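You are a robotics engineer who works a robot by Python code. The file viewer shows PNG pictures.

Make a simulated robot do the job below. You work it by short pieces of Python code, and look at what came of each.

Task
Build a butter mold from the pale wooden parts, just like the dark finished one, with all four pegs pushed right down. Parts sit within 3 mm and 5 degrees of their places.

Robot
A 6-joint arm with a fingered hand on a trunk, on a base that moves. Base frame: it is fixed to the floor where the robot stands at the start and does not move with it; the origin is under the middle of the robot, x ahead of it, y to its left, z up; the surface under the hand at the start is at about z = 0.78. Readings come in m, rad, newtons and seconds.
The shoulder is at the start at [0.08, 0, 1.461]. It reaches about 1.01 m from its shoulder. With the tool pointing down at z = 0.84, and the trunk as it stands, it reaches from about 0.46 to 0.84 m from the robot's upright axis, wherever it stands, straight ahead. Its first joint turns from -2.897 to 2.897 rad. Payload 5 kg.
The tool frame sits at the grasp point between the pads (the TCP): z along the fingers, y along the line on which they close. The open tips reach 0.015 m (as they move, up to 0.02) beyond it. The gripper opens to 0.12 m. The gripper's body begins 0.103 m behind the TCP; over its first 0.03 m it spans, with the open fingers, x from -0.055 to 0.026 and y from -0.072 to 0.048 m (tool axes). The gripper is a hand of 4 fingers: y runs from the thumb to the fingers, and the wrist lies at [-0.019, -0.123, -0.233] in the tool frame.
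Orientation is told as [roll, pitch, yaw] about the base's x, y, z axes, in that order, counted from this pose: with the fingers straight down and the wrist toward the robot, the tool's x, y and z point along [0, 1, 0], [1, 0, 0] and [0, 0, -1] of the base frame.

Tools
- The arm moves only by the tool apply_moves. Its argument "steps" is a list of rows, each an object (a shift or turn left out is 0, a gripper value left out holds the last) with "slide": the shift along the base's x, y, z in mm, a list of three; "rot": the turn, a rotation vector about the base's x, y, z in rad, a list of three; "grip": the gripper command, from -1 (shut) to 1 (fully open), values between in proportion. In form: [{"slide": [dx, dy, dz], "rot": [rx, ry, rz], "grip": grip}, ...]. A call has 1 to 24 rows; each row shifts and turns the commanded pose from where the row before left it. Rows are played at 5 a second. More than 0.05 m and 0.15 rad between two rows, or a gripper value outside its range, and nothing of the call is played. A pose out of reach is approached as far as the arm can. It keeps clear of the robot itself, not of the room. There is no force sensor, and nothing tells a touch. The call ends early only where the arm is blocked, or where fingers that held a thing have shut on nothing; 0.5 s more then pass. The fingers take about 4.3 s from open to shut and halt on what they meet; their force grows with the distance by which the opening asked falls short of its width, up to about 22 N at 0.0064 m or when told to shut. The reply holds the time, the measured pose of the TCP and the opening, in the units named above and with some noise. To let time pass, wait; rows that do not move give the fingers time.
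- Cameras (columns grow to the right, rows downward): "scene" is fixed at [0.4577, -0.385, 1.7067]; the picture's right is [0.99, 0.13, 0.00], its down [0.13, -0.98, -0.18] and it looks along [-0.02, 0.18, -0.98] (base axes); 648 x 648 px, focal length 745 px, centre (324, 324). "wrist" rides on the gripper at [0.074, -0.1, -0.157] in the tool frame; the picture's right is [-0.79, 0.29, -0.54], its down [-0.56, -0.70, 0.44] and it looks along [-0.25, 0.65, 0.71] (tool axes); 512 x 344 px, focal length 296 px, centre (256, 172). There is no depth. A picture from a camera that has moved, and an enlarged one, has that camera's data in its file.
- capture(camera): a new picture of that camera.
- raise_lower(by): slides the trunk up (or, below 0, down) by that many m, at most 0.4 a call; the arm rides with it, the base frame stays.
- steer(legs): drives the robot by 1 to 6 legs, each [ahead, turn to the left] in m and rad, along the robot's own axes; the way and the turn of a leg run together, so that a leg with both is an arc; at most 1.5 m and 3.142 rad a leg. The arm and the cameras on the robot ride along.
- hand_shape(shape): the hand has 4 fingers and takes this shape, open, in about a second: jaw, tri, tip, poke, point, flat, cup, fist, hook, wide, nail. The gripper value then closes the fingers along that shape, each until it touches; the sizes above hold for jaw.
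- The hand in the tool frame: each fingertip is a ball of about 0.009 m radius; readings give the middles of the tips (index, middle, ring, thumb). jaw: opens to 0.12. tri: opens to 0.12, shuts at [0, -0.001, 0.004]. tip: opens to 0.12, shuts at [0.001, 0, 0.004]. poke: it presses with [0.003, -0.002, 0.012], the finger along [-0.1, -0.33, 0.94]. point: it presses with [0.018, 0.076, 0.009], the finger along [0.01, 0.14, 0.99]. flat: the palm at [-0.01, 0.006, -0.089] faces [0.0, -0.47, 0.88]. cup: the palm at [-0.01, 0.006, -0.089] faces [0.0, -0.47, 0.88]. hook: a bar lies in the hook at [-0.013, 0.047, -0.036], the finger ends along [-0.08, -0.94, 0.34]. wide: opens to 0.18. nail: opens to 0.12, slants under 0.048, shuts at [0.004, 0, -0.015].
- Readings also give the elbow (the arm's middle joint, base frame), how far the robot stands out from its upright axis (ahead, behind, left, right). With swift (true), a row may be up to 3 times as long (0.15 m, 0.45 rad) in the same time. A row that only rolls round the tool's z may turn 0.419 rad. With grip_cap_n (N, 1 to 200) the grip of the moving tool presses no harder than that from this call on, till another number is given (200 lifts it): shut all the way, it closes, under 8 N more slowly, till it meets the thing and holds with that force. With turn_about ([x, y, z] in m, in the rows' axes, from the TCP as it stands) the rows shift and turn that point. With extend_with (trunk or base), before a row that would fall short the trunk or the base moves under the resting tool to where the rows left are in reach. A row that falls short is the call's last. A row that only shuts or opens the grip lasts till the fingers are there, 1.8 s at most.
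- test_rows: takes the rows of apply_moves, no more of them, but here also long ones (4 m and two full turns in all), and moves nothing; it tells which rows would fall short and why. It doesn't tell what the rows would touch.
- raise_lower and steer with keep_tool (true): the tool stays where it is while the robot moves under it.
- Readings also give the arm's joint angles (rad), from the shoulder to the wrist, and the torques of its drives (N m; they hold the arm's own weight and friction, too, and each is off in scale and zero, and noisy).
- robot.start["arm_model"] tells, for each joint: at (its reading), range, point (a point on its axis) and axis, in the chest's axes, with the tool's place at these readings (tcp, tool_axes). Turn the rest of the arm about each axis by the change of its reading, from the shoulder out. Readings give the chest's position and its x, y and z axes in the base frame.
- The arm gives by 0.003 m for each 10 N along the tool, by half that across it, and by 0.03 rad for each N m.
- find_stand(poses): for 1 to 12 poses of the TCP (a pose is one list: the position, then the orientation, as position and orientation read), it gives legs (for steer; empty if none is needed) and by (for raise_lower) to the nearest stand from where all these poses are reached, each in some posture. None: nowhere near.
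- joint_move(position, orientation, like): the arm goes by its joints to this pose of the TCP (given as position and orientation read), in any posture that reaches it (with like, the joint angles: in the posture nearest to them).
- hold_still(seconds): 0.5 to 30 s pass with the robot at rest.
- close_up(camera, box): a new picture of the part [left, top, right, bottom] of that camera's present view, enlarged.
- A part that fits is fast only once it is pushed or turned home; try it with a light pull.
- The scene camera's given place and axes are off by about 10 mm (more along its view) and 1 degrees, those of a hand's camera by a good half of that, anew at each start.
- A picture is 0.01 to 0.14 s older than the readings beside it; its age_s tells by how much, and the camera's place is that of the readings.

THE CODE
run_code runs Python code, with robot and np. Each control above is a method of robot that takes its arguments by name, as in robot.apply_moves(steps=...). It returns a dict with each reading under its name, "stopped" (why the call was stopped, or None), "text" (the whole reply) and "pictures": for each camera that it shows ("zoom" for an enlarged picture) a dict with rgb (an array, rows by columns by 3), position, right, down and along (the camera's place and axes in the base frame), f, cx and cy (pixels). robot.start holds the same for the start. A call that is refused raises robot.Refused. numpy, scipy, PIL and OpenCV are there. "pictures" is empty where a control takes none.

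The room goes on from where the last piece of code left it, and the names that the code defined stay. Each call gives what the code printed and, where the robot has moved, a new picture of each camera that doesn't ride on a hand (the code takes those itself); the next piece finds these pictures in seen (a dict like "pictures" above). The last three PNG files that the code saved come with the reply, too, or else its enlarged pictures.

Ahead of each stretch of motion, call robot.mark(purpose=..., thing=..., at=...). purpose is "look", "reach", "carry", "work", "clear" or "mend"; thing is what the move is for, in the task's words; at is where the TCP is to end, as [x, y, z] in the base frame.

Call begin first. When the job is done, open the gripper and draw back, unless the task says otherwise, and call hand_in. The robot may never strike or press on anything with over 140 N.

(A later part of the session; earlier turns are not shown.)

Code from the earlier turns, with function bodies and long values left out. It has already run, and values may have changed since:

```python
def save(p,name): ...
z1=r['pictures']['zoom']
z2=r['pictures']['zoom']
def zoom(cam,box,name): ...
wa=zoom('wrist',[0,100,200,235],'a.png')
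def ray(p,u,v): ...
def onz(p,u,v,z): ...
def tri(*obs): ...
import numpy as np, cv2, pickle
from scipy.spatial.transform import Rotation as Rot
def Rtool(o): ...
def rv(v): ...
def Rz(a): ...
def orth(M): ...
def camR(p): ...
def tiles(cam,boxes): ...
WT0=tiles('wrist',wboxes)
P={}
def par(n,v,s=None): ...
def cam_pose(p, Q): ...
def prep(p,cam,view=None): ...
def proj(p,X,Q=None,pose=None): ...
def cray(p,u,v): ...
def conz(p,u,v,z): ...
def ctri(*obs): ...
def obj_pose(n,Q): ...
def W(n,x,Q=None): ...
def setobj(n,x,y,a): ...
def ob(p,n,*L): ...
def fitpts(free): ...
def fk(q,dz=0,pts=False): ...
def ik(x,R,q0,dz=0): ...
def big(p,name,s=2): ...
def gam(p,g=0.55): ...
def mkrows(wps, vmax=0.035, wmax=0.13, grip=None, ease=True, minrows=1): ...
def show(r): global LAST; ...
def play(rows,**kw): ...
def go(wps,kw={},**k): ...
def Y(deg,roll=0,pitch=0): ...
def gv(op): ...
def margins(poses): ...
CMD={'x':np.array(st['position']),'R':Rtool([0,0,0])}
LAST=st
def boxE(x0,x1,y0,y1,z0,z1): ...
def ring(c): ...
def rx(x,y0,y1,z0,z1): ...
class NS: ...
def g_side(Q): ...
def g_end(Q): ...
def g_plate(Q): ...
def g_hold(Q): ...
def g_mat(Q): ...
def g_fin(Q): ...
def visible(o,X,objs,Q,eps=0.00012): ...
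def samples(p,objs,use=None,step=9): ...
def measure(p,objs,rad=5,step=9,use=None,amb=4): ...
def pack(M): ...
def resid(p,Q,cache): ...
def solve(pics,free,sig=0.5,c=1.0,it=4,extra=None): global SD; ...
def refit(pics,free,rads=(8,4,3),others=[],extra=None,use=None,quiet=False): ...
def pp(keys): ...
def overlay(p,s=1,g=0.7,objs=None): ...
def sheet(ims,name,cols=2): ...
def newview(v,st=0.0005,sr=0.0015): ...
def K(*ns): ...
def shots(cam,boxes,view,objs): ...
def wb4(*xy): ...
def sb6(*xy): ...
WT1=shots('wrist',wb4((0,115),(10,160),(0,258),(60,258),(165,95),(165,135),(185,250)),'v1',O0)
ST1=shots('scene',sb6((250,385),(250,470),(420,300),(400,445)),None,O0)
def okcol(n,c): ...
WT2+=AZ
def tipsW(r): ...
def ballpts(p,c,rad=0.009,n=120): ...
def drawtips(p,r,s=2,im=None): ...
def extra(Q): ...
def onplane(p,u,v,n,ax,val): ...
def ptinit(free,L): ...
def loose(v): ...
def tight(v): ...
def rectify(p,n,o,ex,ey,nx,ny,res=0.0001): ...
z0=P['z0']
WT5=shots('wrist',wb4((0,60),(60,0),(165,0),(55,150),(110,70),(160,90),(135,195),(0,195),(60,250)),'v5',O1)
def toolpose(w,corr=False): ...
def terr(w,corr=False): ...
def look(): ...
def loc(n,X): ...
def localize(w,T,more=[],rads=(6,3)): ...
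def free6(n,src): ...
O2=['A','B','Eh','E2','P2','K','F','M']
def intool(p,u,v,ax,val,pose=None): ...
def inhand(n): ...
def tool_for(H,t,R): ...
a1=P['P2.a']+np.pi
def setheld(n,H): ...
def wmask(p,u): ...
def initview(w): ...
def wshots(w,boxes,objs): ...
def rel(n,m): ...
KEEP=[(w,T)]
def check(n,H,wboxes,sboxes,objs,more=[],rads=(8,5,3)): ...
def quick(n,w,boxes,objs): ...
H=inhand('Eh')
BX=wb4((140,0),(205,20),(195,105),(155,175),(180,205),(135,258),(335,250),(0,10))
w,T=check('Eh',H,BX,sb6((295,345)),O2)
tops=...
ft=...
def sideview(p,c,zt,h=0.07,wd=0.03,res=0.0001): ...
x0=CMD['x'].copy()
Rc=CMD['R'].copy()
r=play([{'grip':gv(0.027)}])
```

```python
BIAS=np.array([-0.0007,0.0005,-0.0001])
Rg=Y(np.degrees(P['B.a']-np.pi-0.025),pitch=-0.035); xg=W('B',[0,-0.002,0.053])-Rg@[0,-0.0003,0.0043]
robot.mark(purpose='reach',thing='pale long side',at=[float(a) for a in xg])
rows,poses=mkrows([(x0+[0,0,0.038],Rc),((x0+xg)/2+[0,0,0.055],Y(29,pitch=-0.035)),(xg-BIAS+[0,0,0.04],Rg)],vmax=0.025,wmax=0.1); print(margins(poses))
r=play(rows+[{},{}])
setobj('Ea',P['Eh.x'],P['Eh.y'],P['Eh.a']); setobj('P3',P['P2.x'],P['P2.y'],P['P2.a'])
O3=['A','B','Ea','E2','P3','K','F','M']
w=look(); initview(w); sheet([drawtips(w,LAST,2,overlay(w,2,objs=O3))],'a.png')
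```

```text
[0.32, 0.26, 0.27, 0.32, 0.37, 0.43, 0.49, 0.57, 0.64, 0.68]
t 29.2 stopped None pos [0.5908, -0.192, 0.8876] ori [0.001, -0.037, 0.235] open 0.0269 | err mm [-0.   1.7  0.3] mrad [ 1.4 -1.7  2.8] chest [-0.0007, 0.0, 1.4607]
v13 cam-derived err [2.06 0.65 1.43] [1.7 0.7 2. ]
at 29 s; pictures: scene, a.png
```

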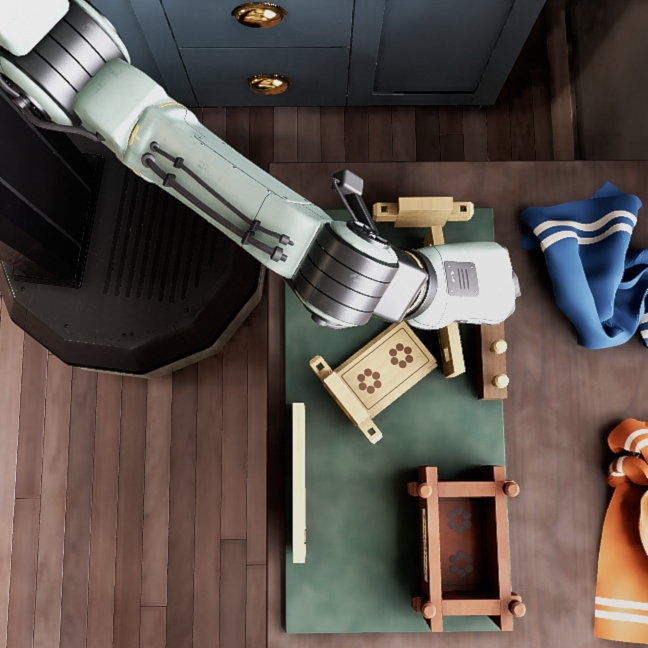

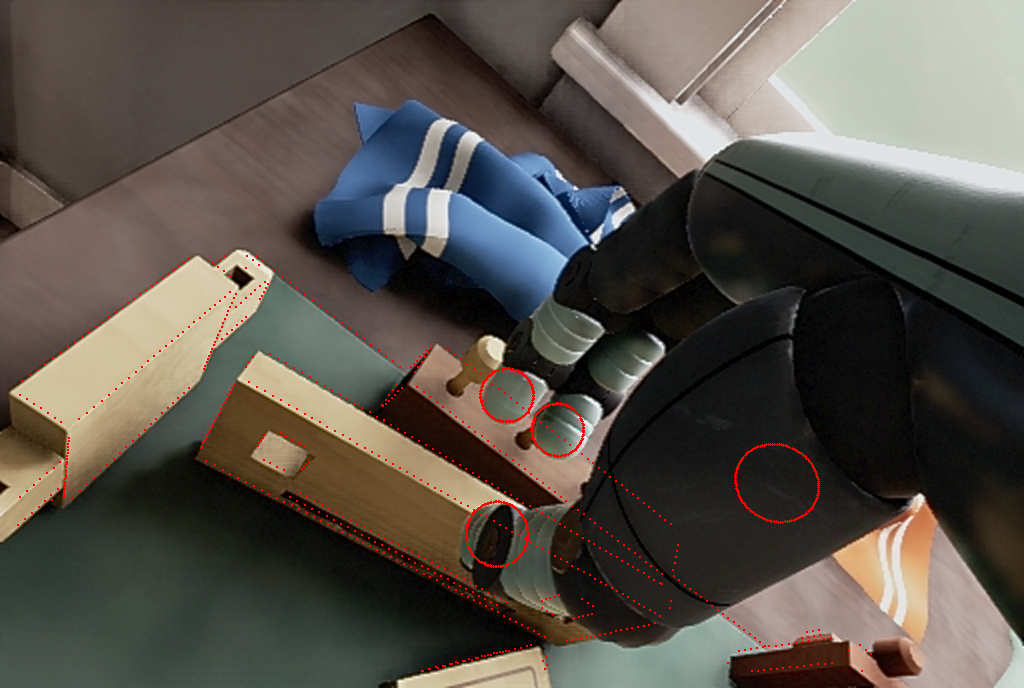

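```python
TS=shots('scene',sb6((300,340),(340,312)),None,O3)
refit(TS,K('Ea','P3'),rads=(8,5,3),use=['Ea','P3']); print(rel('Ea','P3'),rel('P3','P2'))
T=wshots(w,wb4((20,120),(0,190),(95,170),(130,230),(180,160),(170,258),(350,258)),O3)
localize(w,T); KEEP.append((w,T+TS))
x,R=toolpose(w,True); print(loc('B',np.array(LAST['fingertips'])@R.T+x)*1000)
sheet([overlay(p) for p in TS],'a.png')
def rect(t,a,hx,hy): return (np.array([[-hx,-hy],[hx,-hy],[hx,hy],[-hx,hy]])@Rz(a)[:2,:2].T+np.array(t)[:2])
def sep(A,B):
    best=-9
    for U,V in ((A,B),(B,A)):
        for i in range(4):
            e=U[(i+1)%4]-U[i]; n=np.array([e[1],-e[0]])/np.linalg.norm(e); best=max(best,((V-U[i])@n).min())
    return round(best*1000,1)
def orect(n,hx,hy): return rect([P[n+'.x'],P[n+'.y']],P[n+'.a'],hx,hy)
ye=rel('Ea','P3')[0][1]/1000
def Bpose(xf,ang,z,ym_=None):
    # inner face at plate-x = xf at the -y mortise; ang>0 swings the +y end toward the plate
    R=Rz(P['P3.a']+np.pi+ang); m=W('P3',[xf,ye if ym_ is None else ym_,z]); return m-R@[P['Ts'],P['ym'],0],R
for xf,ang in [(.070,.12),(.066,.09),(.063,.06),(.063,.04),(.063,0),(.058,0.02),(.058,0),(.054,0)]:
    t,R=Bpose(xf,ang,0); rb=rect(t,P['P3.a']+ang,.006,.0882); print(xf,ang,'holder',sep(rb,orect('K',.014,.078)),'tenon',sep(rb,orect('Ea',.0613,.008)),'plate',sep(rb,orect('P3',.0373,.055)),'fin',sep(rb,orect('F',.044,.088)))
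```

```text
fit n,sigma,outl (612, 0.48, 0.041)
(array([ -0.17, -63.36,   0.  ]), array([ 0. ,  0. , -3.5])) (array([0.03, 0.28, 0.  ]), array([ 0.,  0., -1.]))
fit n,sigma,outl (1212, 0.54, 0.044)
v13.tx -2.26±0.06 | v13.rx 1.31±0.23 | v13.ty -0.19±0.06 | v13.ry -2.74±0.28 | v13.tz -1.38±0.06 | v13.rz 0.99±0.13
seen err [0.27 0.79 0.31] [ 3. -2.  3.]
[[-24.9892 -12.7156  93.1286]
 [-23.8848   9.3665  93.5519]
 [ 10.8462  30.9772 163.1576]
 [ 21.5124  -2.1344  93.7591]]
0.07 0.12 holder 6.4 tenon 7.8 plate 18.3 fin 37.9
0.066 0.09 holder 6.0 tenon 4.1 plate 17.9 fin 41.3
0.063 0.06 holder 5.0 tenon 1.4 plate 18.6 fin 43.8
0.063 0.04 holder 3.2 tenon 1.5 plate 20.9 fin 43.4
0.063 0 holder -0.2 tenon 1.8 plate 25.7 fin 42.6
0.058 0.02 holder 4.5 tenon -3.3 plate 18.3 fin 48.0
0.058 0 holder 2.9 tenon -3.2 plate 20.7 fin 47.6
0.054 0 holder 5.3 tenon -7.2 plate 16.7 fin 51.6
at 29 s; pictures: a.png
```

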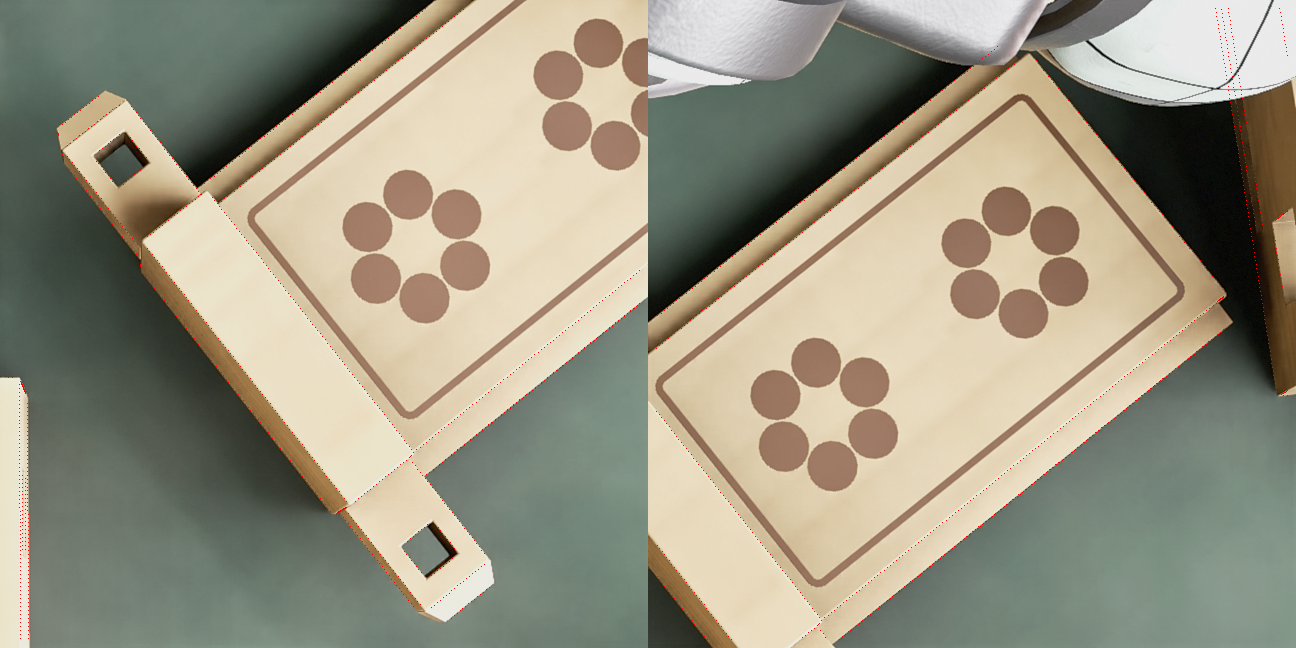

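```python
BIAS=np.array([0.0002,0.0007,0.0002])
r=go([(xg-BIAS,Rg)],vmax=0.014,grip=gv(0.024))
r=play([{'grip':-1},{},{},{}],grip_cap_n=10); print(r['fingertips'])
free6('Bh','B'); O4=['A','Bh','Ea','E2','P3','K','F','M']
H=inhand('Bh')
w,T=check('Bh',H,wb4((20,80),(0,150),(95,130),(110,185),(170,225),(180,120),(170,258),(350,258)),sb6((400,290),(385,190)),O4,rads=(14,8,5,3))
print(rel('Bh','B'))
sheet([overlay(w,2)],'a.png'); sheet([overlay(p) for p in T[-2:]],'b.png')
```

```text
t 30.5 stopped None pos [0.5888, -0.1927, 0.8467] ori [0.001, -0.037, 0.235] open 0.0241 | err mm [-1.1  1.2 -0.3] mrad [ 1.4 -1.7  2.8] chest [-0.0007, 0.0001, 1.4607]
t 32.5 stopped None pos [0.5889, -0.1929, 0.8463] ori [0.001, -0.037, 0.235] open 0.0071 | err mm [-1.   1.  -0.7] mrad [ 1.4 -1.7  2.8] chest [-0.0006, 0.0001, 1.4607]
[[0.0112, 0.0109, 0.0052], [-0.0111, 0.0119, 0.0049], [-0.0327, -0.0075, -0.0742], [-0.0002, -0.0149, 0.0029]]
v14 cam-derived err [ 0.27  0.43 -0.74] [1.8 0.4 3.4]
fit n,sigma,outl (1797, 0.53, 0.052)
v14.tx -0.38±0.05 | v14.rx -0.02±0.21 | v14.ty -0.15±0.06 | v14.ry -3.86±0.34 | v14.tz -0.24±0.06 | v14.rz -0.02±0.13 | Bh.x 589.84±0.03 | Bh.y -195.77±0.03 | Bh.a -2865.16±0.25 | Bh.z 0.05±0.05 | Bh.r -1.07±0.46 | Bh.p 8.11±0.45
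seen err [ 0.48  0.28 -0.51] [ 1.7 -3.5  3.4]
(array([0.75, 0.39, 0.05]), array([-1.1,  8.1, 19.2]))
at 33 s; pictures: scene, a.png, b.png
```

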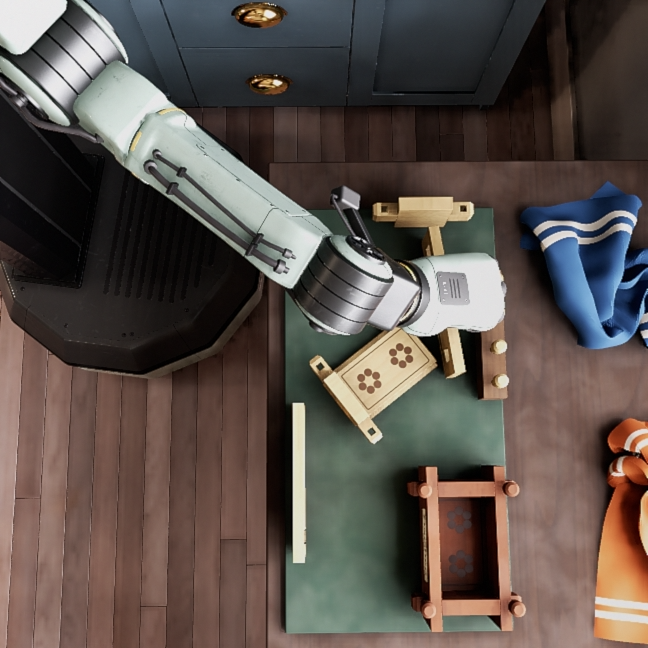

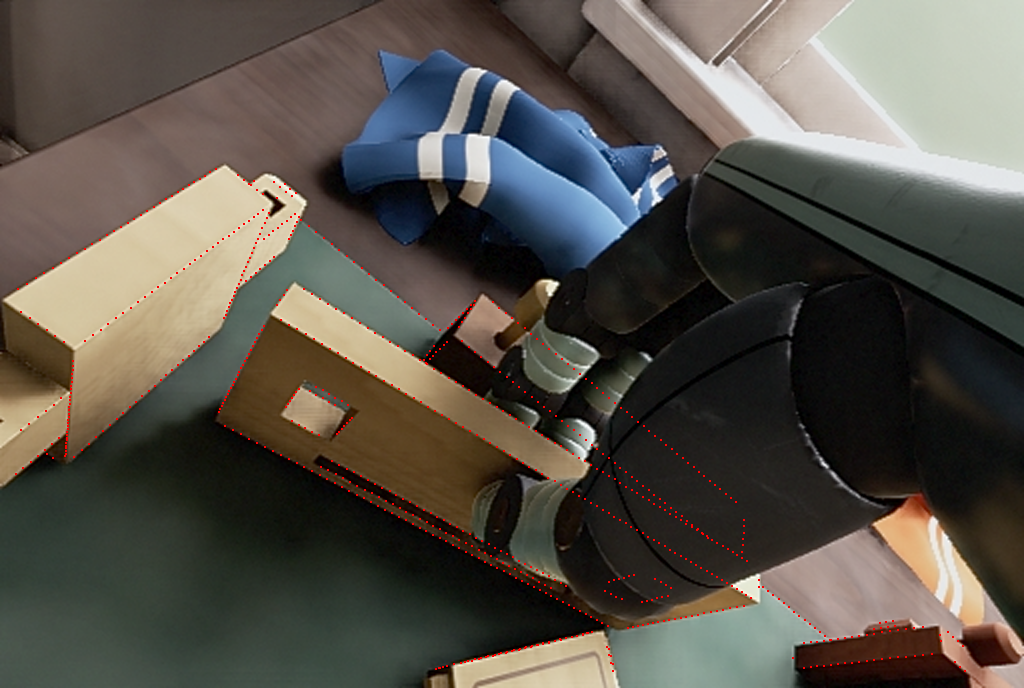

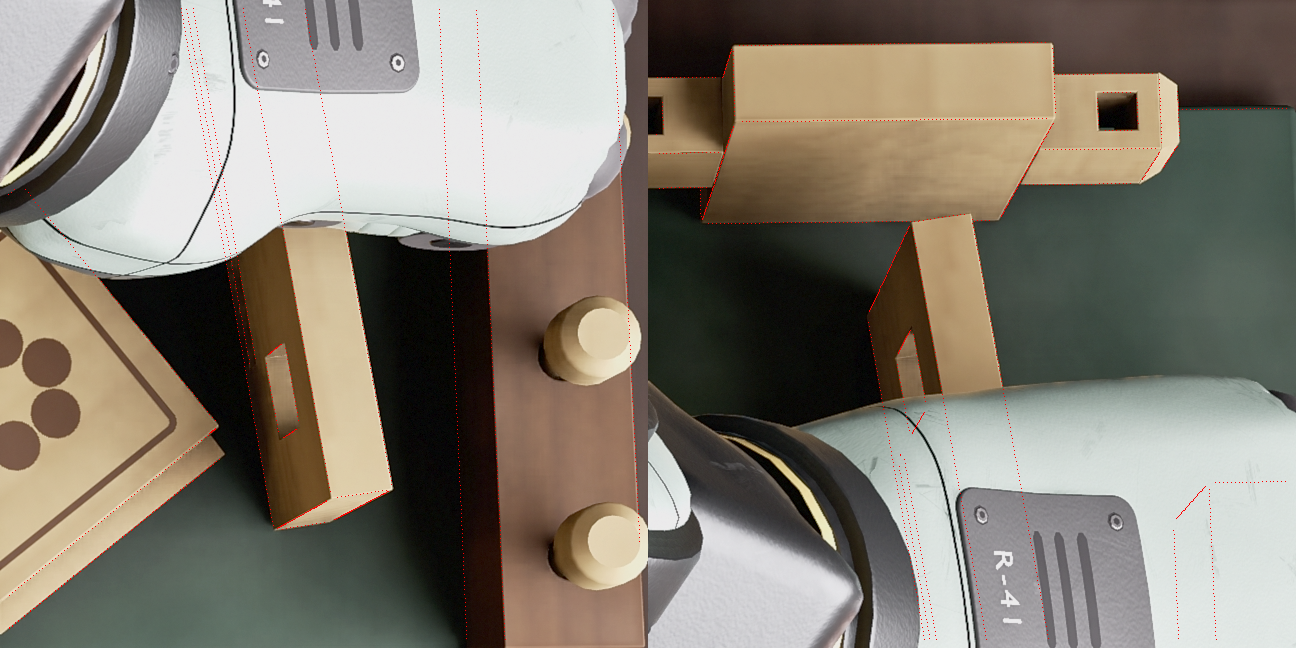

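```python
H=inhand('Bh'); HB0=H; aB=P['Bh.a']
t1,R1=Bpose(.070,.12,0.026); t2,R2_=Bpose(.070,.12,0.008); print(t1)
wps=[tool_for(H,[0.588,-0.199,z0+0.022],Rz(aB-0.03)),tool_for(H,[0.587,-0.265,z0+0.032],Rz(aB-0.42)),tool_for(H,[0.583,-0.318,z0+0.030],Rz(aB-0.78)),tool_for(H,t1,R1),tool_for(H,t2,R2_)]
rows,poses=mkrows(wps,vmax=0.014,wmax=0.08)
for x,R in poses:
    t=x+BIAS+R@H[0];Ro=R@H[1];a=np.arctan2(Ro[1,0],Ro[0,0]);rb=rect(t,a,.006,.0882)
    print(round((t[2]-z0)*1000),'holder',sep(rb,orect('K',.014,.078)),'Ea',sep(rb,orect('Ea',.0613,.008)),'plate',sep(rb,orect('P3',.0373,.055)),'fin',sep(rb,orect('F',.044,.088)),sep(rb,orect('F',.0613,.072)),'E2',sep(rb,orect('E2',.0613,.008)))
print(margins(poses))
```

```text
[ 0.5799 -0.329   0.8159]
6 holder 28.0 Ea 108.3 plate 7.1 fin 106.7 122.7 E2 19.4
19 holder 30.8 Ea 104.9 plate 4.3 fin 104.9 120.9 E2 21.0
26 holder 38.5 Ea 92.7 plate -2.7 fin 94.9 110.9 E2 30.8
29 holder 43.5 Ea 78.3 plate -8.9 fin 82.1 98.1 E2 43.7
30 holder 39.1 Ea 64.1 plate -13.2 fin 69.1 85.1 E2 56.7
31 holder 33.8 Ea 50.3 plate -15.4 fin 56.6 72.6 E2 70.1
32 holder 29.3 Ea 37.0 plate -15.7 fin 44.8 60.8 E2 83.8
32 holder 24.9 Ea 27.0 plate -14.2 fin 34.2 50.2 E2 97.3
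32 holder 21.1 Ea 22.1 plate -11.0 fin 23.8 39.8 E2 111.7
31 holder 17.8 Ea 18.5 plate -6.3 fin 26.7 30.2 E2 126.1
31 holder 14.7 Ea 15.8 plate -0.5 fin 30.0 23.7 E2 139.8
30 holder 11.7 Ea 13.6 plate 5.8 fin 32.5 28.0 E2 151.8
29 holder 9.0 Ea 10.9 plate 11.7 fin 35.2 32.4 E2 161.6
27 holder 6.7 Ea 8.2 plate 17.6 fin 37.6 36.6 E2 170.7
14 holder 6.4 Ea 7.8 plate 18.3 fin 37.9 37.1 E2 171.8
7 holder 6.4 Ea 7.8 plate 18.3 fin 37.9 37.1 E2 171.8
[0.76, 0.73, 0.73, 0.75, 0.77, 0.8, 0.82, 0.84, 0.85, 0.87, 0.88, 0.89, 0.9, 0.9, 0.94, 0.96]
at 33 s; pictures: none, as the robot has not moved
```

```python
wps[-1]=tool_for(H,*Bpose(.070,.12,0.010))
fin=tool_for(H,*Bpose(.032,0,0))[0]
robot.mark(purpose='carry',thing='pale long side',at=[float(a) for a in fin])
rows,poses=mkrows(wps,vmax=0.014,wmax=0.08)
r=play(rows+[{},{},{}]); print(r['fingertips'])
setheld('Bh',H); w=look(); initview(w); sheet([overlay(w,2,objs=O4)],'a.png')
```

```text
t 36.4 stopped None pos [0.5826, -0.3275, 0.857] ori [-0.007, -0.027, -0.7] open 0.0071 | err mm [0.3 1.1 0.1] mrad [-4.3  3.5 -1.5] chest [-0.0005, 0.0001, 1.4607]
[[0.0112, 0.0109, 0.0052], [-0.0111, 0.0119, 0.0049], [-0.0324, -0.0055, -0.0787], [-0.0002, -0.0149, 0.0029]]
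v15 cam-derived err [-0.89  0.29  0.69] [-1.7  4.5 -1.2]
at 36 s; pictures: scene, a.png
```

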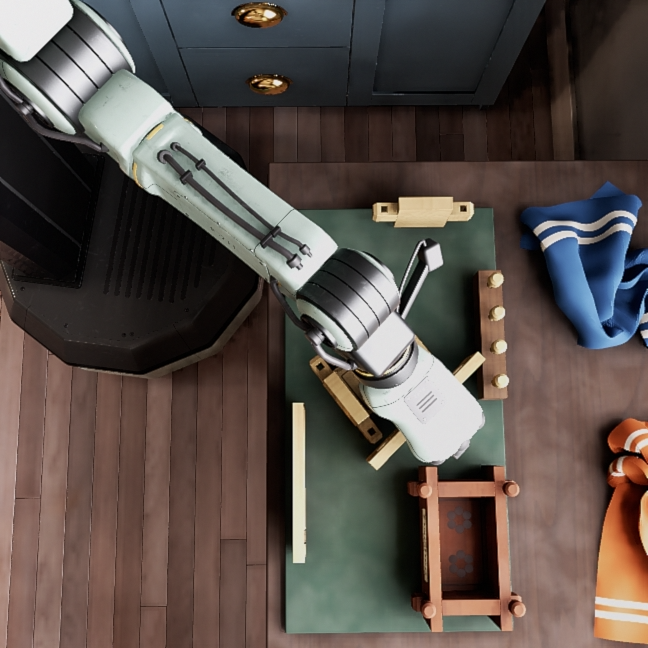

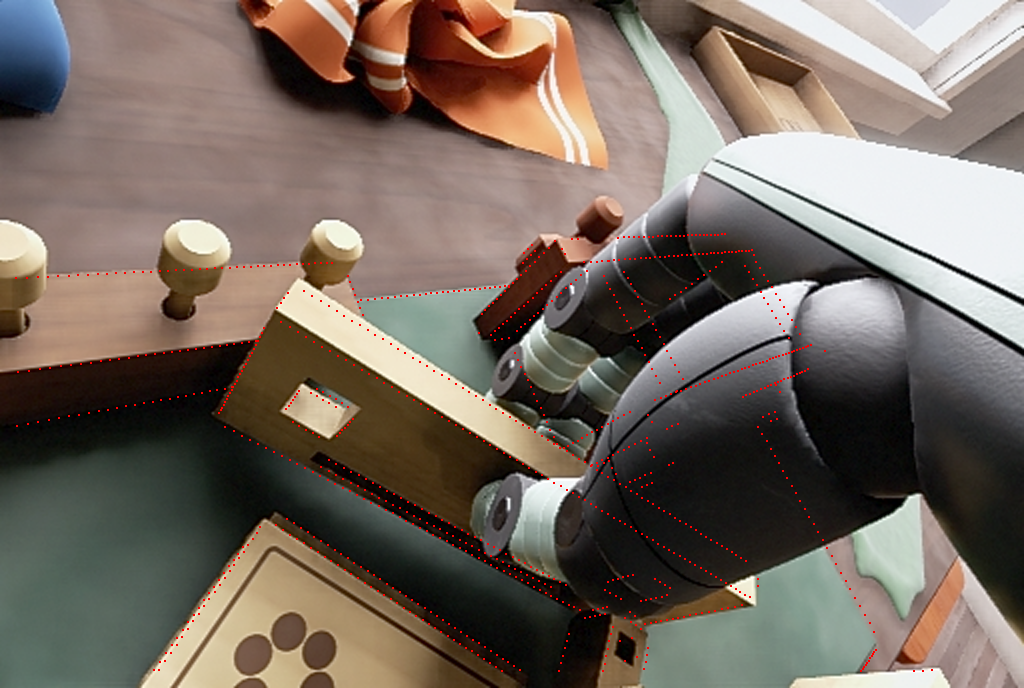

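```python
HP=np.array([[244,185],[262,150],[275,128],[345,84],[370,62],[512,85],[512,344],[500,344],[455,252],[375,288],[330,309],[285,302],[232,280],[230,245],[255,234],[290,236],[297,222],[250,198]],np.float32)
BXB=wb4((0,125),(100,130),(110,190),(80,255),(190,255),(280,258),(215,95),(360,258)); SXB=sb6((325,375),(420,320))
T=wshots(w,BXB,O4)+shots('scene',SXB,None,O4)
localize(w,T,K('Bh'),rads=(12,8,5,3)); KEEP.append((w,T))
def rep(n,m='P3'):
    print('rel',rel(n,m)); 
    for s in (1,-1): print(' mortise',s,np.round(loc(m,W(n,[P['Ts'],s*P['ym'],0.038]))*1000,2),' groove end',np.round(loc(m,W(n,[P['Ts'],s*0.0547,0.0105]))*1000,2),' foot z',np.round(loc(m,W(n,[0,s*.088,0]))[2]*1000,2))
rep('Bh')
def dH(a,b): print('in-hand change',np.round((a[0]-b[0])*1000,2),np.round(Rot.from_matrix(a[1]@b[1].T).as_rotvec()*1000,1))
H2=inhand('Bh'); dH(H2,H); H=H2
sheet([overlay(p) for p in T[:6]],'a.png'); sheet([overlay(p) for p in T[-2:]],'b.png')
```

```text
fit n,sigma,outl (1543, 0.39, 0.013)
v15.tx 0.59±0.06 | v15.rx -1.18±0.33 | v15.ty -0.18±0.06 | v15.ry -0.25±0.30 | v15.tz -0.58±0.06 | v15.rz -0.61±0.14 | Bh.x 579.80±0.02 | Bh.y -328.09±0.03 | Bh.a 2476.66±0.23 | Bh.z 10.86±0.04 | Bh.r -18.69±0.49 | Bh.p -9.31±0.51
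seen err [-0.34 -0.09  0.27] [-2.9  4.2 -1.8]
rel (array([67.63,  0.92, 10.86]), array([ 18.2,  10.3, 109.6]))
 mortise 1 [ 69.04 -63.5   47.72]  groove end [ 67.77 -54.29  20.39]  foot z 9.22
 mortise -1 [55.16 62.69 50.1 ]  groove end [55.81 54.44 22.44]  foot z 12.51
in-hand change [ 0.58 -0.66 -0.88] [10.1 18.  10.9]
at 36 s; pictures: a.png, b.png
```

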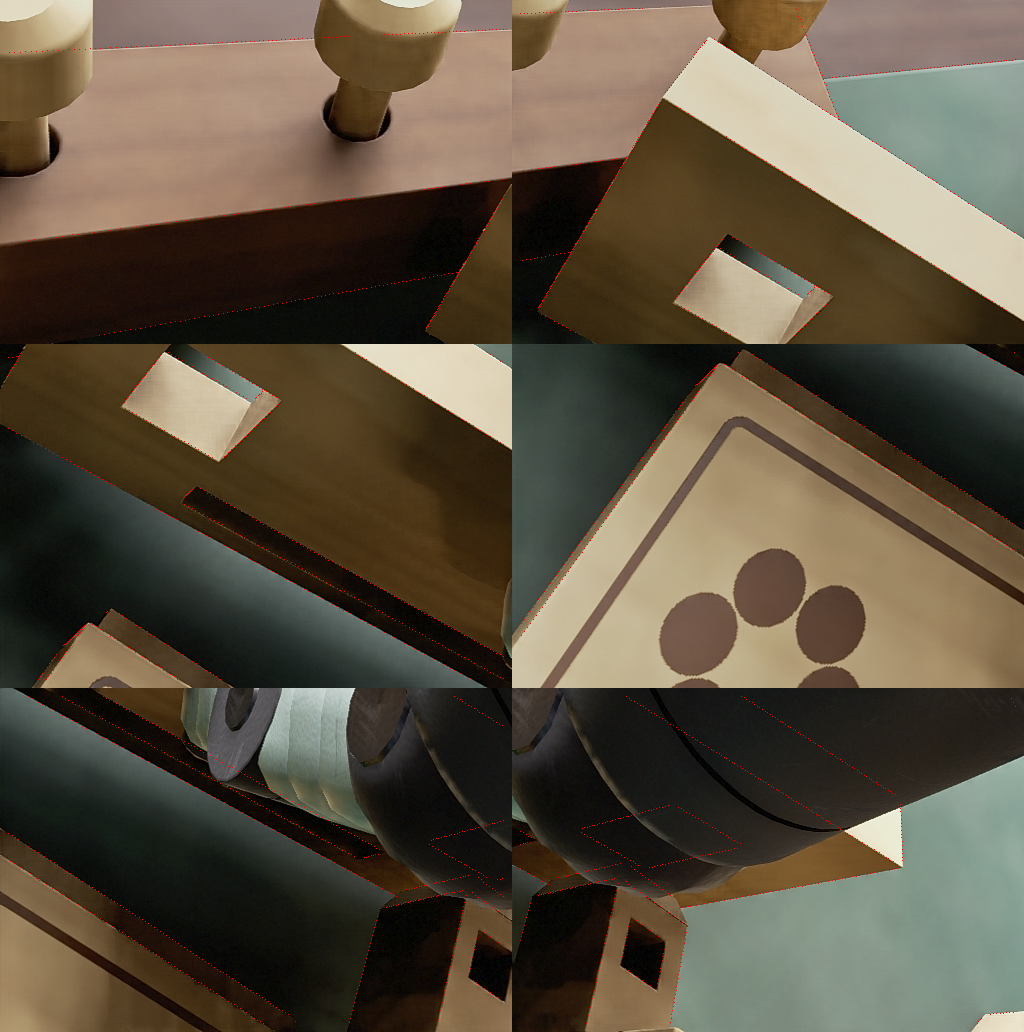

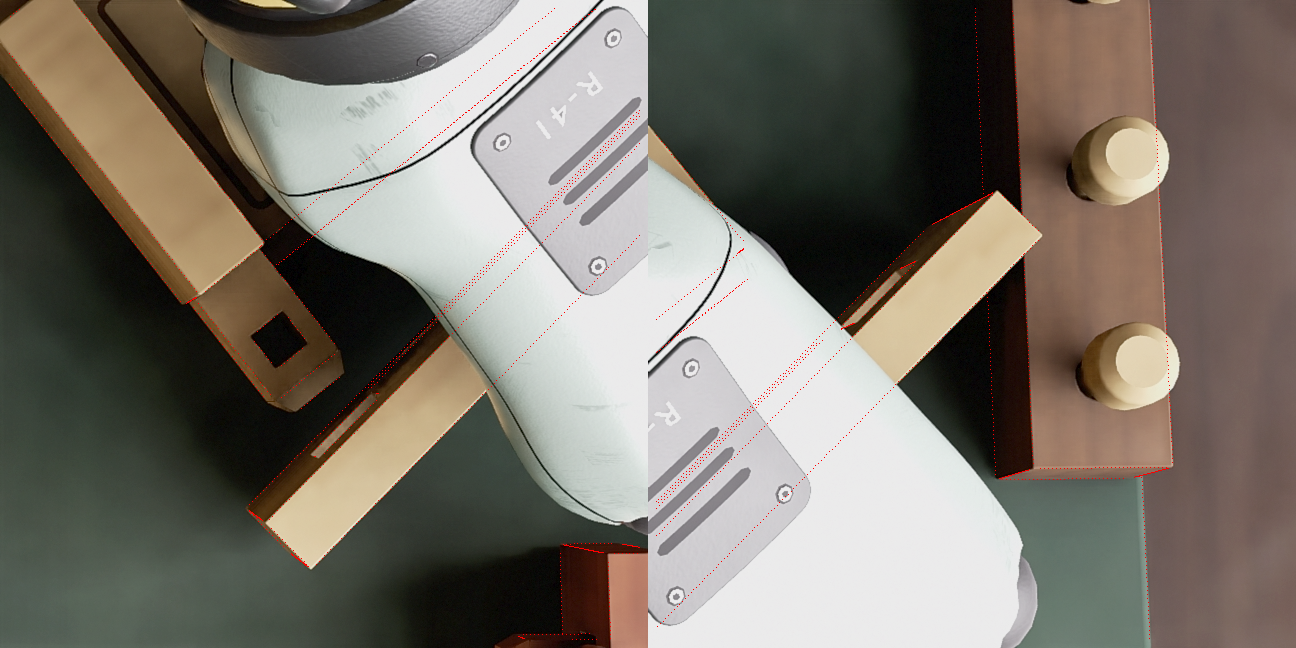

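```python
def step(n,t,R,wb,sb,objs,more=[],vmax=0.004,wmax=0.02,via=[],rads=(8,5,3)):
    global H,w,T
    rows,_=mkrows([tool_for(H,*v) for v in via]+[tool_for(H,t,R)],vmax=vmax,wmax=wmax); r=play(rows+[{},{}])
    w,T=check(n,H,wb,sb,objs,more,rads); H2=inhand(n); dH(H2,H); H=H2
ye=-0.0635
step('Bh',*Bpose(.063,.05,0.0006),BXB,SXB,O4); rep('Bh')
sheet([overlay(p) for p in T[-2:]],'b.png')
```

```text
t 37.9 stopped None pos [0.5809, -0.326, 0.8462] ori [-0.019, -0.037, -0.76] open 0.0072 | err mm [ 0.   0.9 -0.5] mrad [ 0.5 -0.6 -2.3] chest [-0.0006, 0.0, 1.4607]
v16 cam-derived err [-0.45 -0.73  0.43] [ 1.4 -1.9 -2.6]
fit n,sigma,outl (1572, 0.39, 0.022)
v16.tx 0.63±0.05 | v16.rx 0.58±0.25 | v16.ty 0.48±0.04 | v16.ry 0.51±0.25 | v16.tz -0.62±0.05 | v16.rz -0.50±0.11 | Bh.x 578.49±0.03 | Bh.y -327.47±0.03 | Bh.a 2413.43±0.24 | Bh.z 0.03±0.04 | Bh.r 0.18±0.44 | Bh.p 0.39±0.53
seen err [ 0.04 -0.18 -0.29] [ 1.9 -1.4 -3.1]
in-hand change [0.25 0.43 0.58] [-0.3 -0.3  3.6]
rel (array([66.26,  0.45,  0.03]), array([-0.2, -0.4, 46.4]))
 mortise 1 [ 63.2  -63.24  38.04]  groove end [ 62.8  -54.47  10.54]  foot z 0.05
 mortise -1 [57.31 63.6  38.02]  groove end [57.73 54.82 10.52]  foot z 0.02
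at 38 s; pictures: scene, b.png
```

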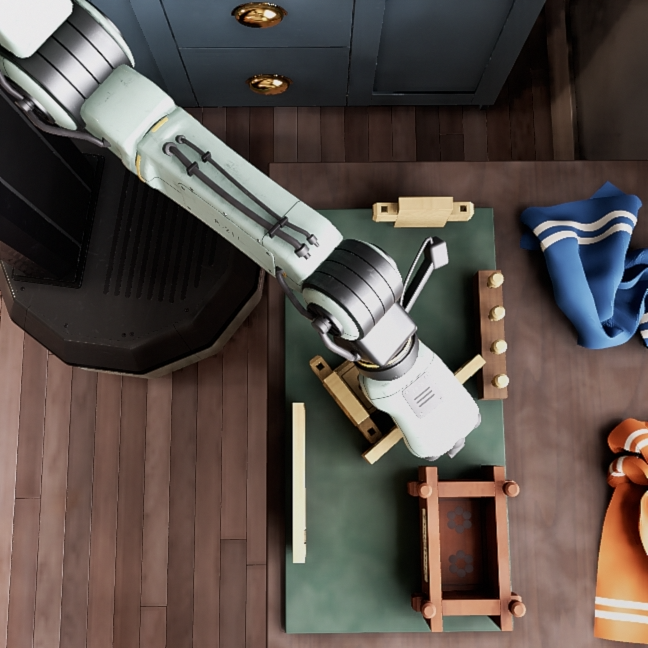

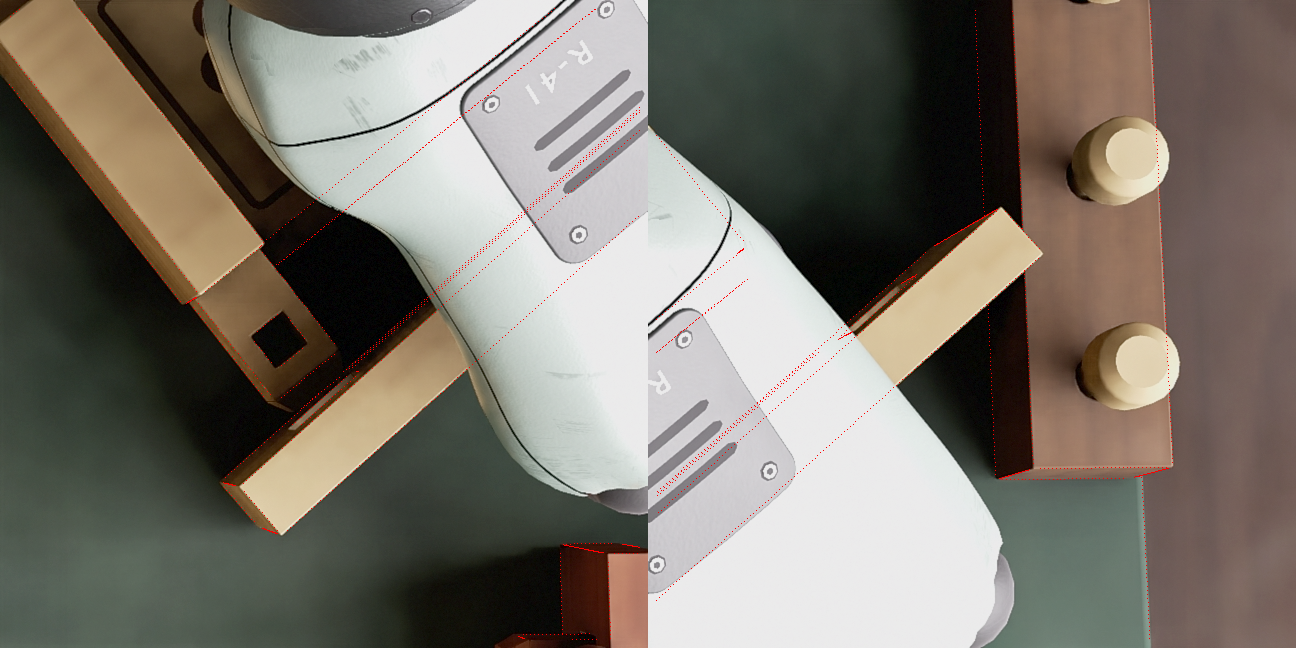

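```python
robot.mark(purpose='work',thing='pale long side',at=[float(a) for a in fin])
Ea0=[P[k] for k in K('Ea')]
BXB=wb4((0,110),(100,130),(110,190),(90,240),(190,255),(280,258),(215,85),(360,258)); SXB=sb6((310,365),(415,315))
step('Bh',*Bpose(.047,0,0.00025),BXB,SXB,O4,more=K('Ea'),via=[Bpose(.057,.02,0.00025)],vmax=0.003); rep('Bh'); print(rel('Ea','P3'))
sheet([overlay(p) for p in T[-2:]],'b.png'); sheet([overlay(w,2)],'a.png')
```

```text
t 39.8 stopped None pos [0.5713, -0.3164, 0.8473] ori [-0.021, -0.03, -0.803] open 0.0056 | err mm [0.2 1.7 0.4] mrad [3.7 5.5 1. ] chest [-0.0006, 0.0001, 1.4607]
v17 cam-derived err [-0.58  0.33  0.8 ] [ 2.6  3.3 -0.6]
fit n,sigma,outl (1409, 0.38, 0.014)
v17.tx -0.12±0.05 | v17.rx -0.20±0.29 | v17.ty -0.63±0.04 | v17.ry 1.25±0.25 | v17.tz -1.11±0.07 | v17.rz -0.61±0.12 | Bh.x 568.07±0.03 | Bh.y -318.93±0.04 | Bh.a 2338.73±0.29 | Bh.z 0.08±0.05 | Bh.r 0.45±0.48 | Bh.p 7.61±0.57 | Ea.x 485.98±0.02 | Ea.y -326.38±0.02 | Ea.a 2360.48±0.63
seen err [-0.97 -0.34 -0.3 ] [ 2.4  4.6 -1.2]
in-hand change [-0.72 -0.14  0.18] [-7.1 -1.4 28.5]
rel (array([52.84, -0.73,  0.08]), array([ -0.6,  -7.6, -28.3]))
 mortise 1 [ 44.76 -64.    38.06]  groove end [ 45.22 -55.23  10.56]  foot z 0.12
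 mortise -1 [48.36 62.93 38.  ]  groove end [48.32 54.13 10.51]  foot z 0.04
(array([ -0.62, -63.47,   0.  ]), array([ 0. ,  0. , -6.6]))
at 40 s; pictures: scene, b.png, a.png
```

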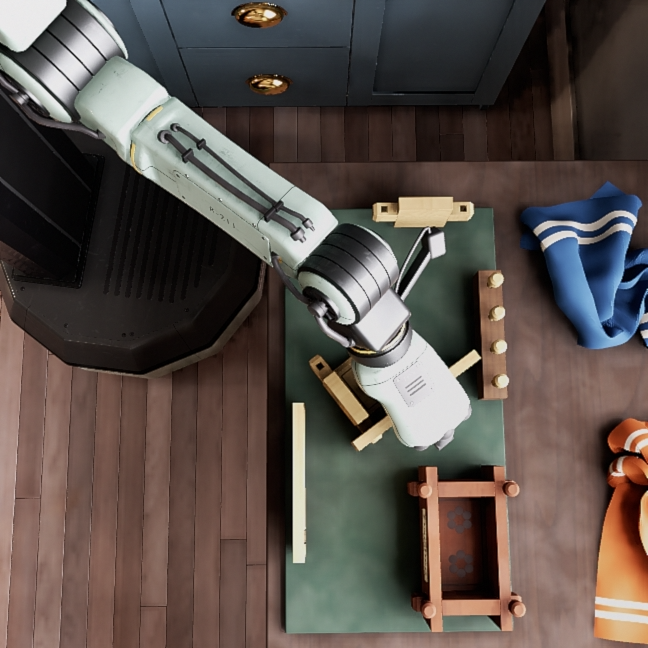

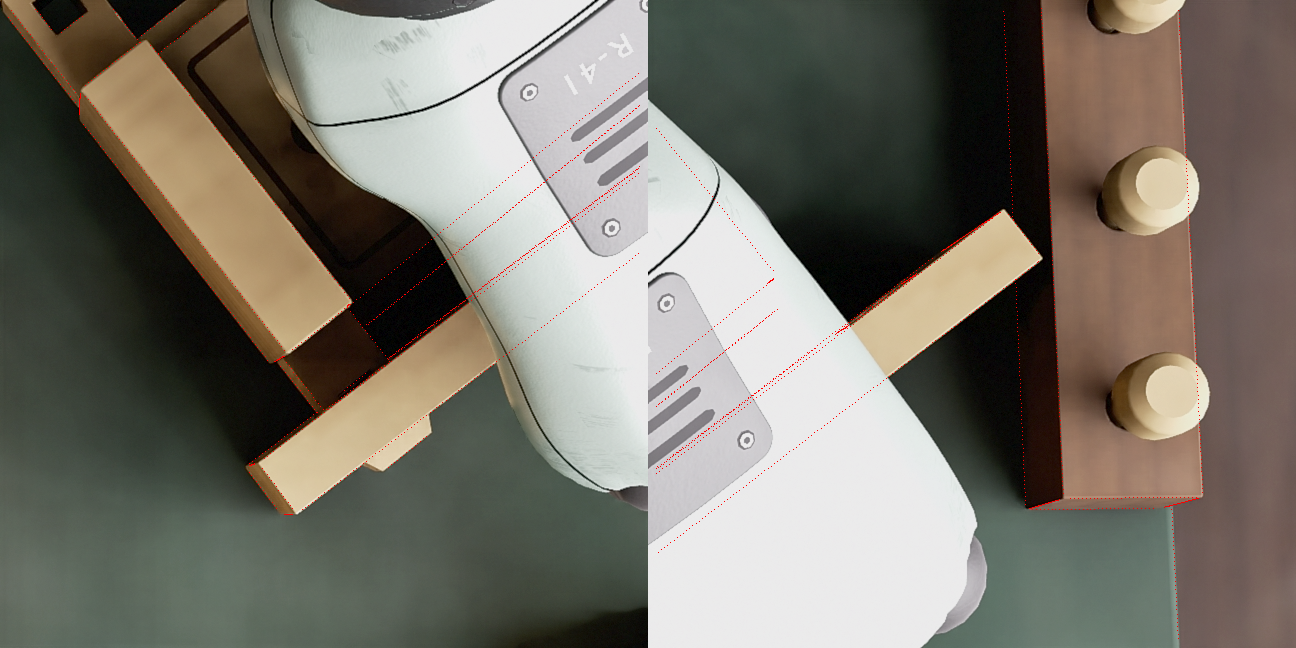

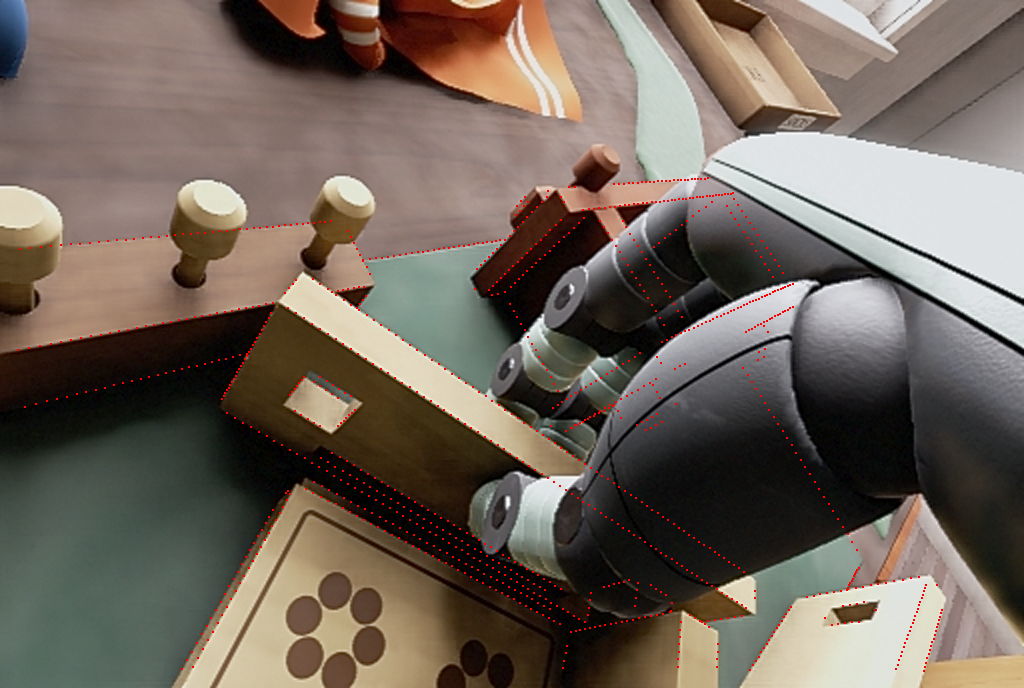

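```python
BXB=wb4((0,100),(100,130),(110,190),(90,240),(190,255),(280,258),(215,75),(360,258)); SXB=sb6((305,360),(405,305))
setobj('P4',P['P3.x'],P['P3.y'],P['P3.a']); O4=['A','Bh','Ea','E2','P4','K','F','M']
step('Bh',*Bpose(.0316,0,0.0003),BXB,SXB,O4,more=K('Ea','P4'),via=[Bpose(.040,0,0.0004)],vmax=0.003,wmax=0.012); rep('Bh','P4'); print(rel('Ea','P4'),rel('P4','P3'))
sheet([overlay(p) for p in T[-2:]],'b.png'); sheet([overlay(p,g=.5) for p in T[2:6]],'a.png')
```

```text
t 41.8 stopped None pos [0.5592, -0.3063, 0.8471] ori [-0.02, -0.031, -0.778] open 0.0055 | err mm [-1.8  0.8  0. ] mrad [-2.  -0.9 -2.3] chest [-0.0006, 0.0001, 1.4607]
v18 cam-derived err [ 0.46 -0.44  0.95] [-1.2 -2.9 -3.4]
fit n,sigma,outl (1402, 0.35, 0.024)
v18.tx -0.92±0.07 | v18.rx -0.91±0.27 | v18.ty 0.33±0.05 | v18.ry 1.13±0.27 | v18.tz -1.14±0.06 | v18.rz -0.31±0.15 | Bh.x 559.69±0.03 | Bh.y -309.46±0.03 | Bh.a 2371.56±0.28 | Bh.z 0.25±0.05 | Bh.r 0.90±0.49 | Bh.p 45.34±0.63 | Ea.x 485.40±0.02 | Ea.y -325.75±0.02 | Ea.a 2365.01±0.38 | P4.x 530.77±0.03 | P4.y -281.48±0.03 | P4.a -775.12±0.63
seen err [-0.67 -0.26 -0.09] [-2.1 -1.8 -3.7]
in-hand change [0.19 2.63 0.12] [-45.4  -0.6  -3.6]
rel (array([40.24,  0.24,  0.25]), array([ -0.8, -45.3,   5.1]))
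 mortise 1 [ 32.85 -63.25  38.  ]  groove end [ 34.05 -54.48  10.52]  foot z 0.33
 mortise -1 [32.2  63.73 37.89]  groove end [33.49 54.92 10.42]  foot z 0.17
(array([ -1.43, -63.38,   0.  ]), array([ 0. ,  0. , -1.5])) (array([-0.01, -0.05,  0.  ]), array([ 0. ,  0. , -0.6]))
at 42 s; pictures: scene, b.png, a.png
```

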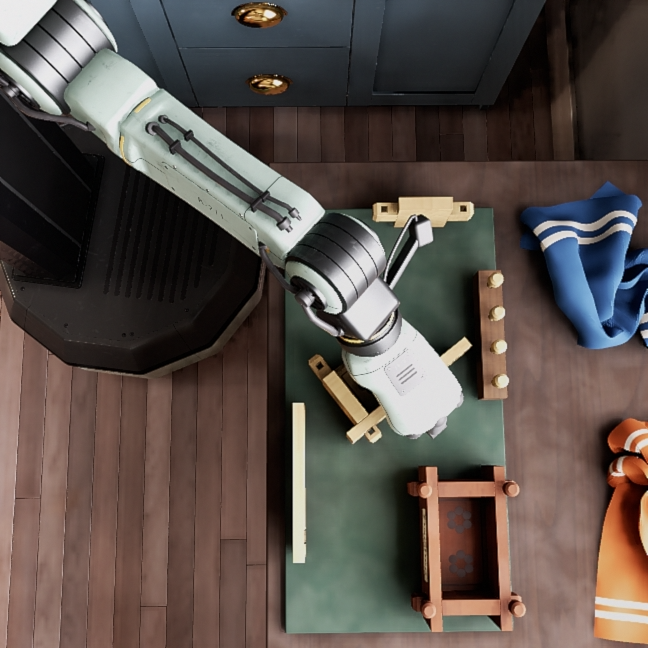

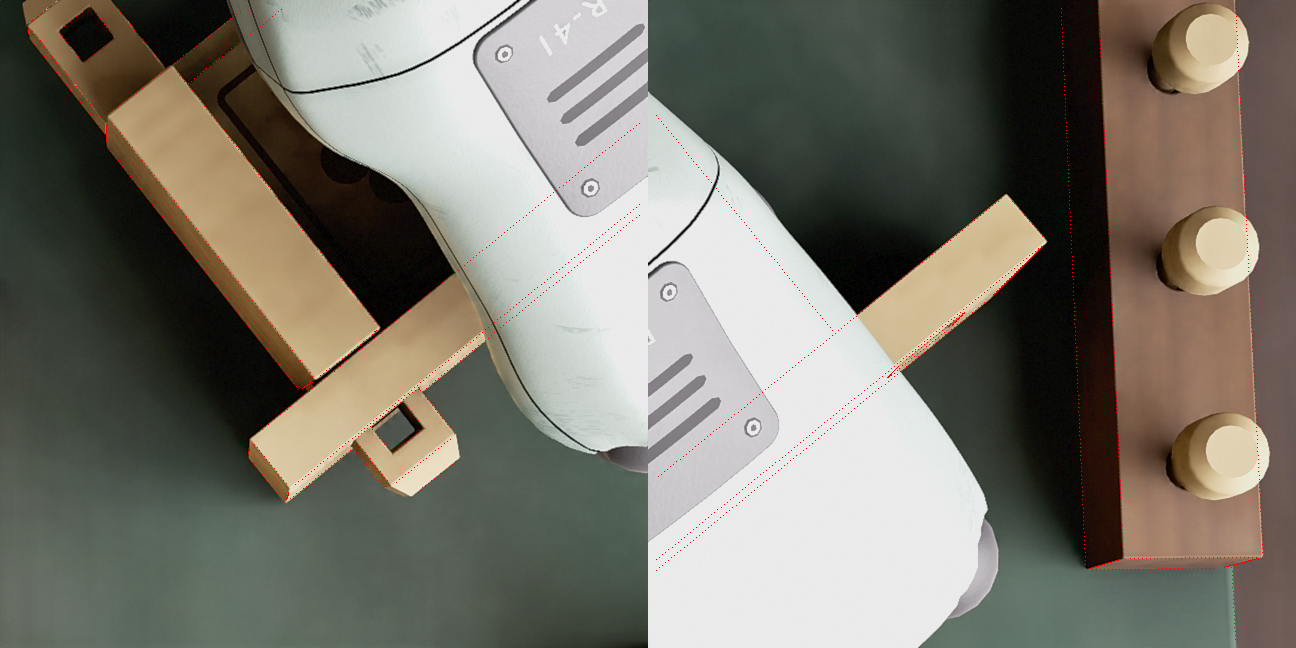

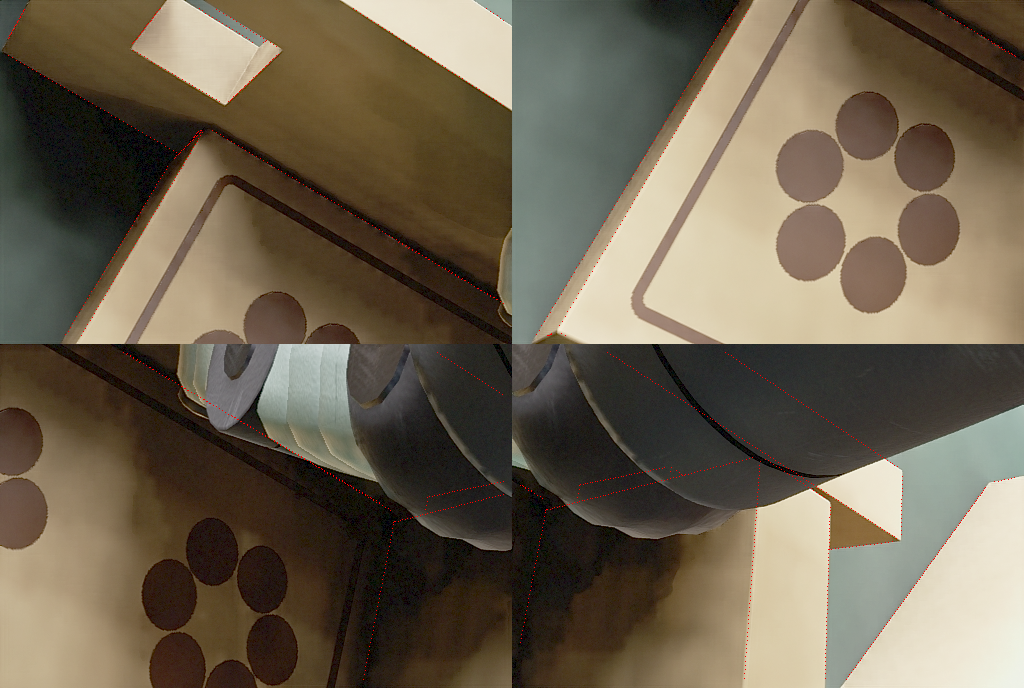

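```python
step('Bh',*Bpose(.0307,0,0.0006),BXB,SXB,O4,more=K('Ea','P4'),vmax=0.001,wmax=0.012,rads=(12,8,5,3)); rep('Bh','P4'); print(rel('Ea','P4'),rel('P4','P3'))
sheet([overlay(p) for p in T[-2:]],'b.png')
```

```text
t 43.3 stopped None pos [0.5593, -0.3051, 0.8478] ori [-0.022, 0.019, -0.781] open 0.0074 | err mm [-0.9  1.5  0.4] mrad [-0.7  4.2 -0.8] chest [-0.0005, 0.0, 1.4607]
v19 cam-derived err [ 0.39 -0.18  0.04] [-0.1  2.2  0.5]
fit n,sigma,outl (1256, 0.35, 0.063)
v19.tx -0.44±0.08 | v19.rx -1.48±0.30 | v19.ty 0.85±0.05 | v19.ry -0.84±0.28 | v19.tz -0.74±0.07 | v19.rz -1.08±0.17 | Bh.x 558.96±0.05 | Bh.y -307.57±0.06 | Bh.a 2384.01±0.35 | Bh.z 0.99±0.06 | Bh.r -2.52±0.67 | Bh.p 13.45±0.88 | Ea.x 484.41±0.02 | Ea.y -324.49±0.02 | Ea.a 2381.89±0.40 | P4.x 532.11±0.04 | P4.y -282.03±0.04 | P4.a -759.73±0.80
seen err [-0.05  0.42 -0.5 ] [-1.6  1.4 -0.6]
in-hand change [ 1.03  1.67 -0.43] [-13.7   2.4 -16.7]
rel (array([37.06, -0.03,  0.99]), array([  2.5, -13.4,   2.2]))
 mortise 1 [ 30.69 -63.63  38.74]  groove end [ 31.04 -54.77  11.27]  foot z 0.77
 mortise -1 [30.41 63.35 39.06]  groove end [30.8  54.63 11.54]  foot z 1.21
(array([ -5.33, -63.64,   0.  ]), array([0., 0., 0.])) (array([1.33, 0.49, 0.  ]), array([ 0. ,  0. , 14.8]))
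at 43 s; pictures: scene, b.png
```

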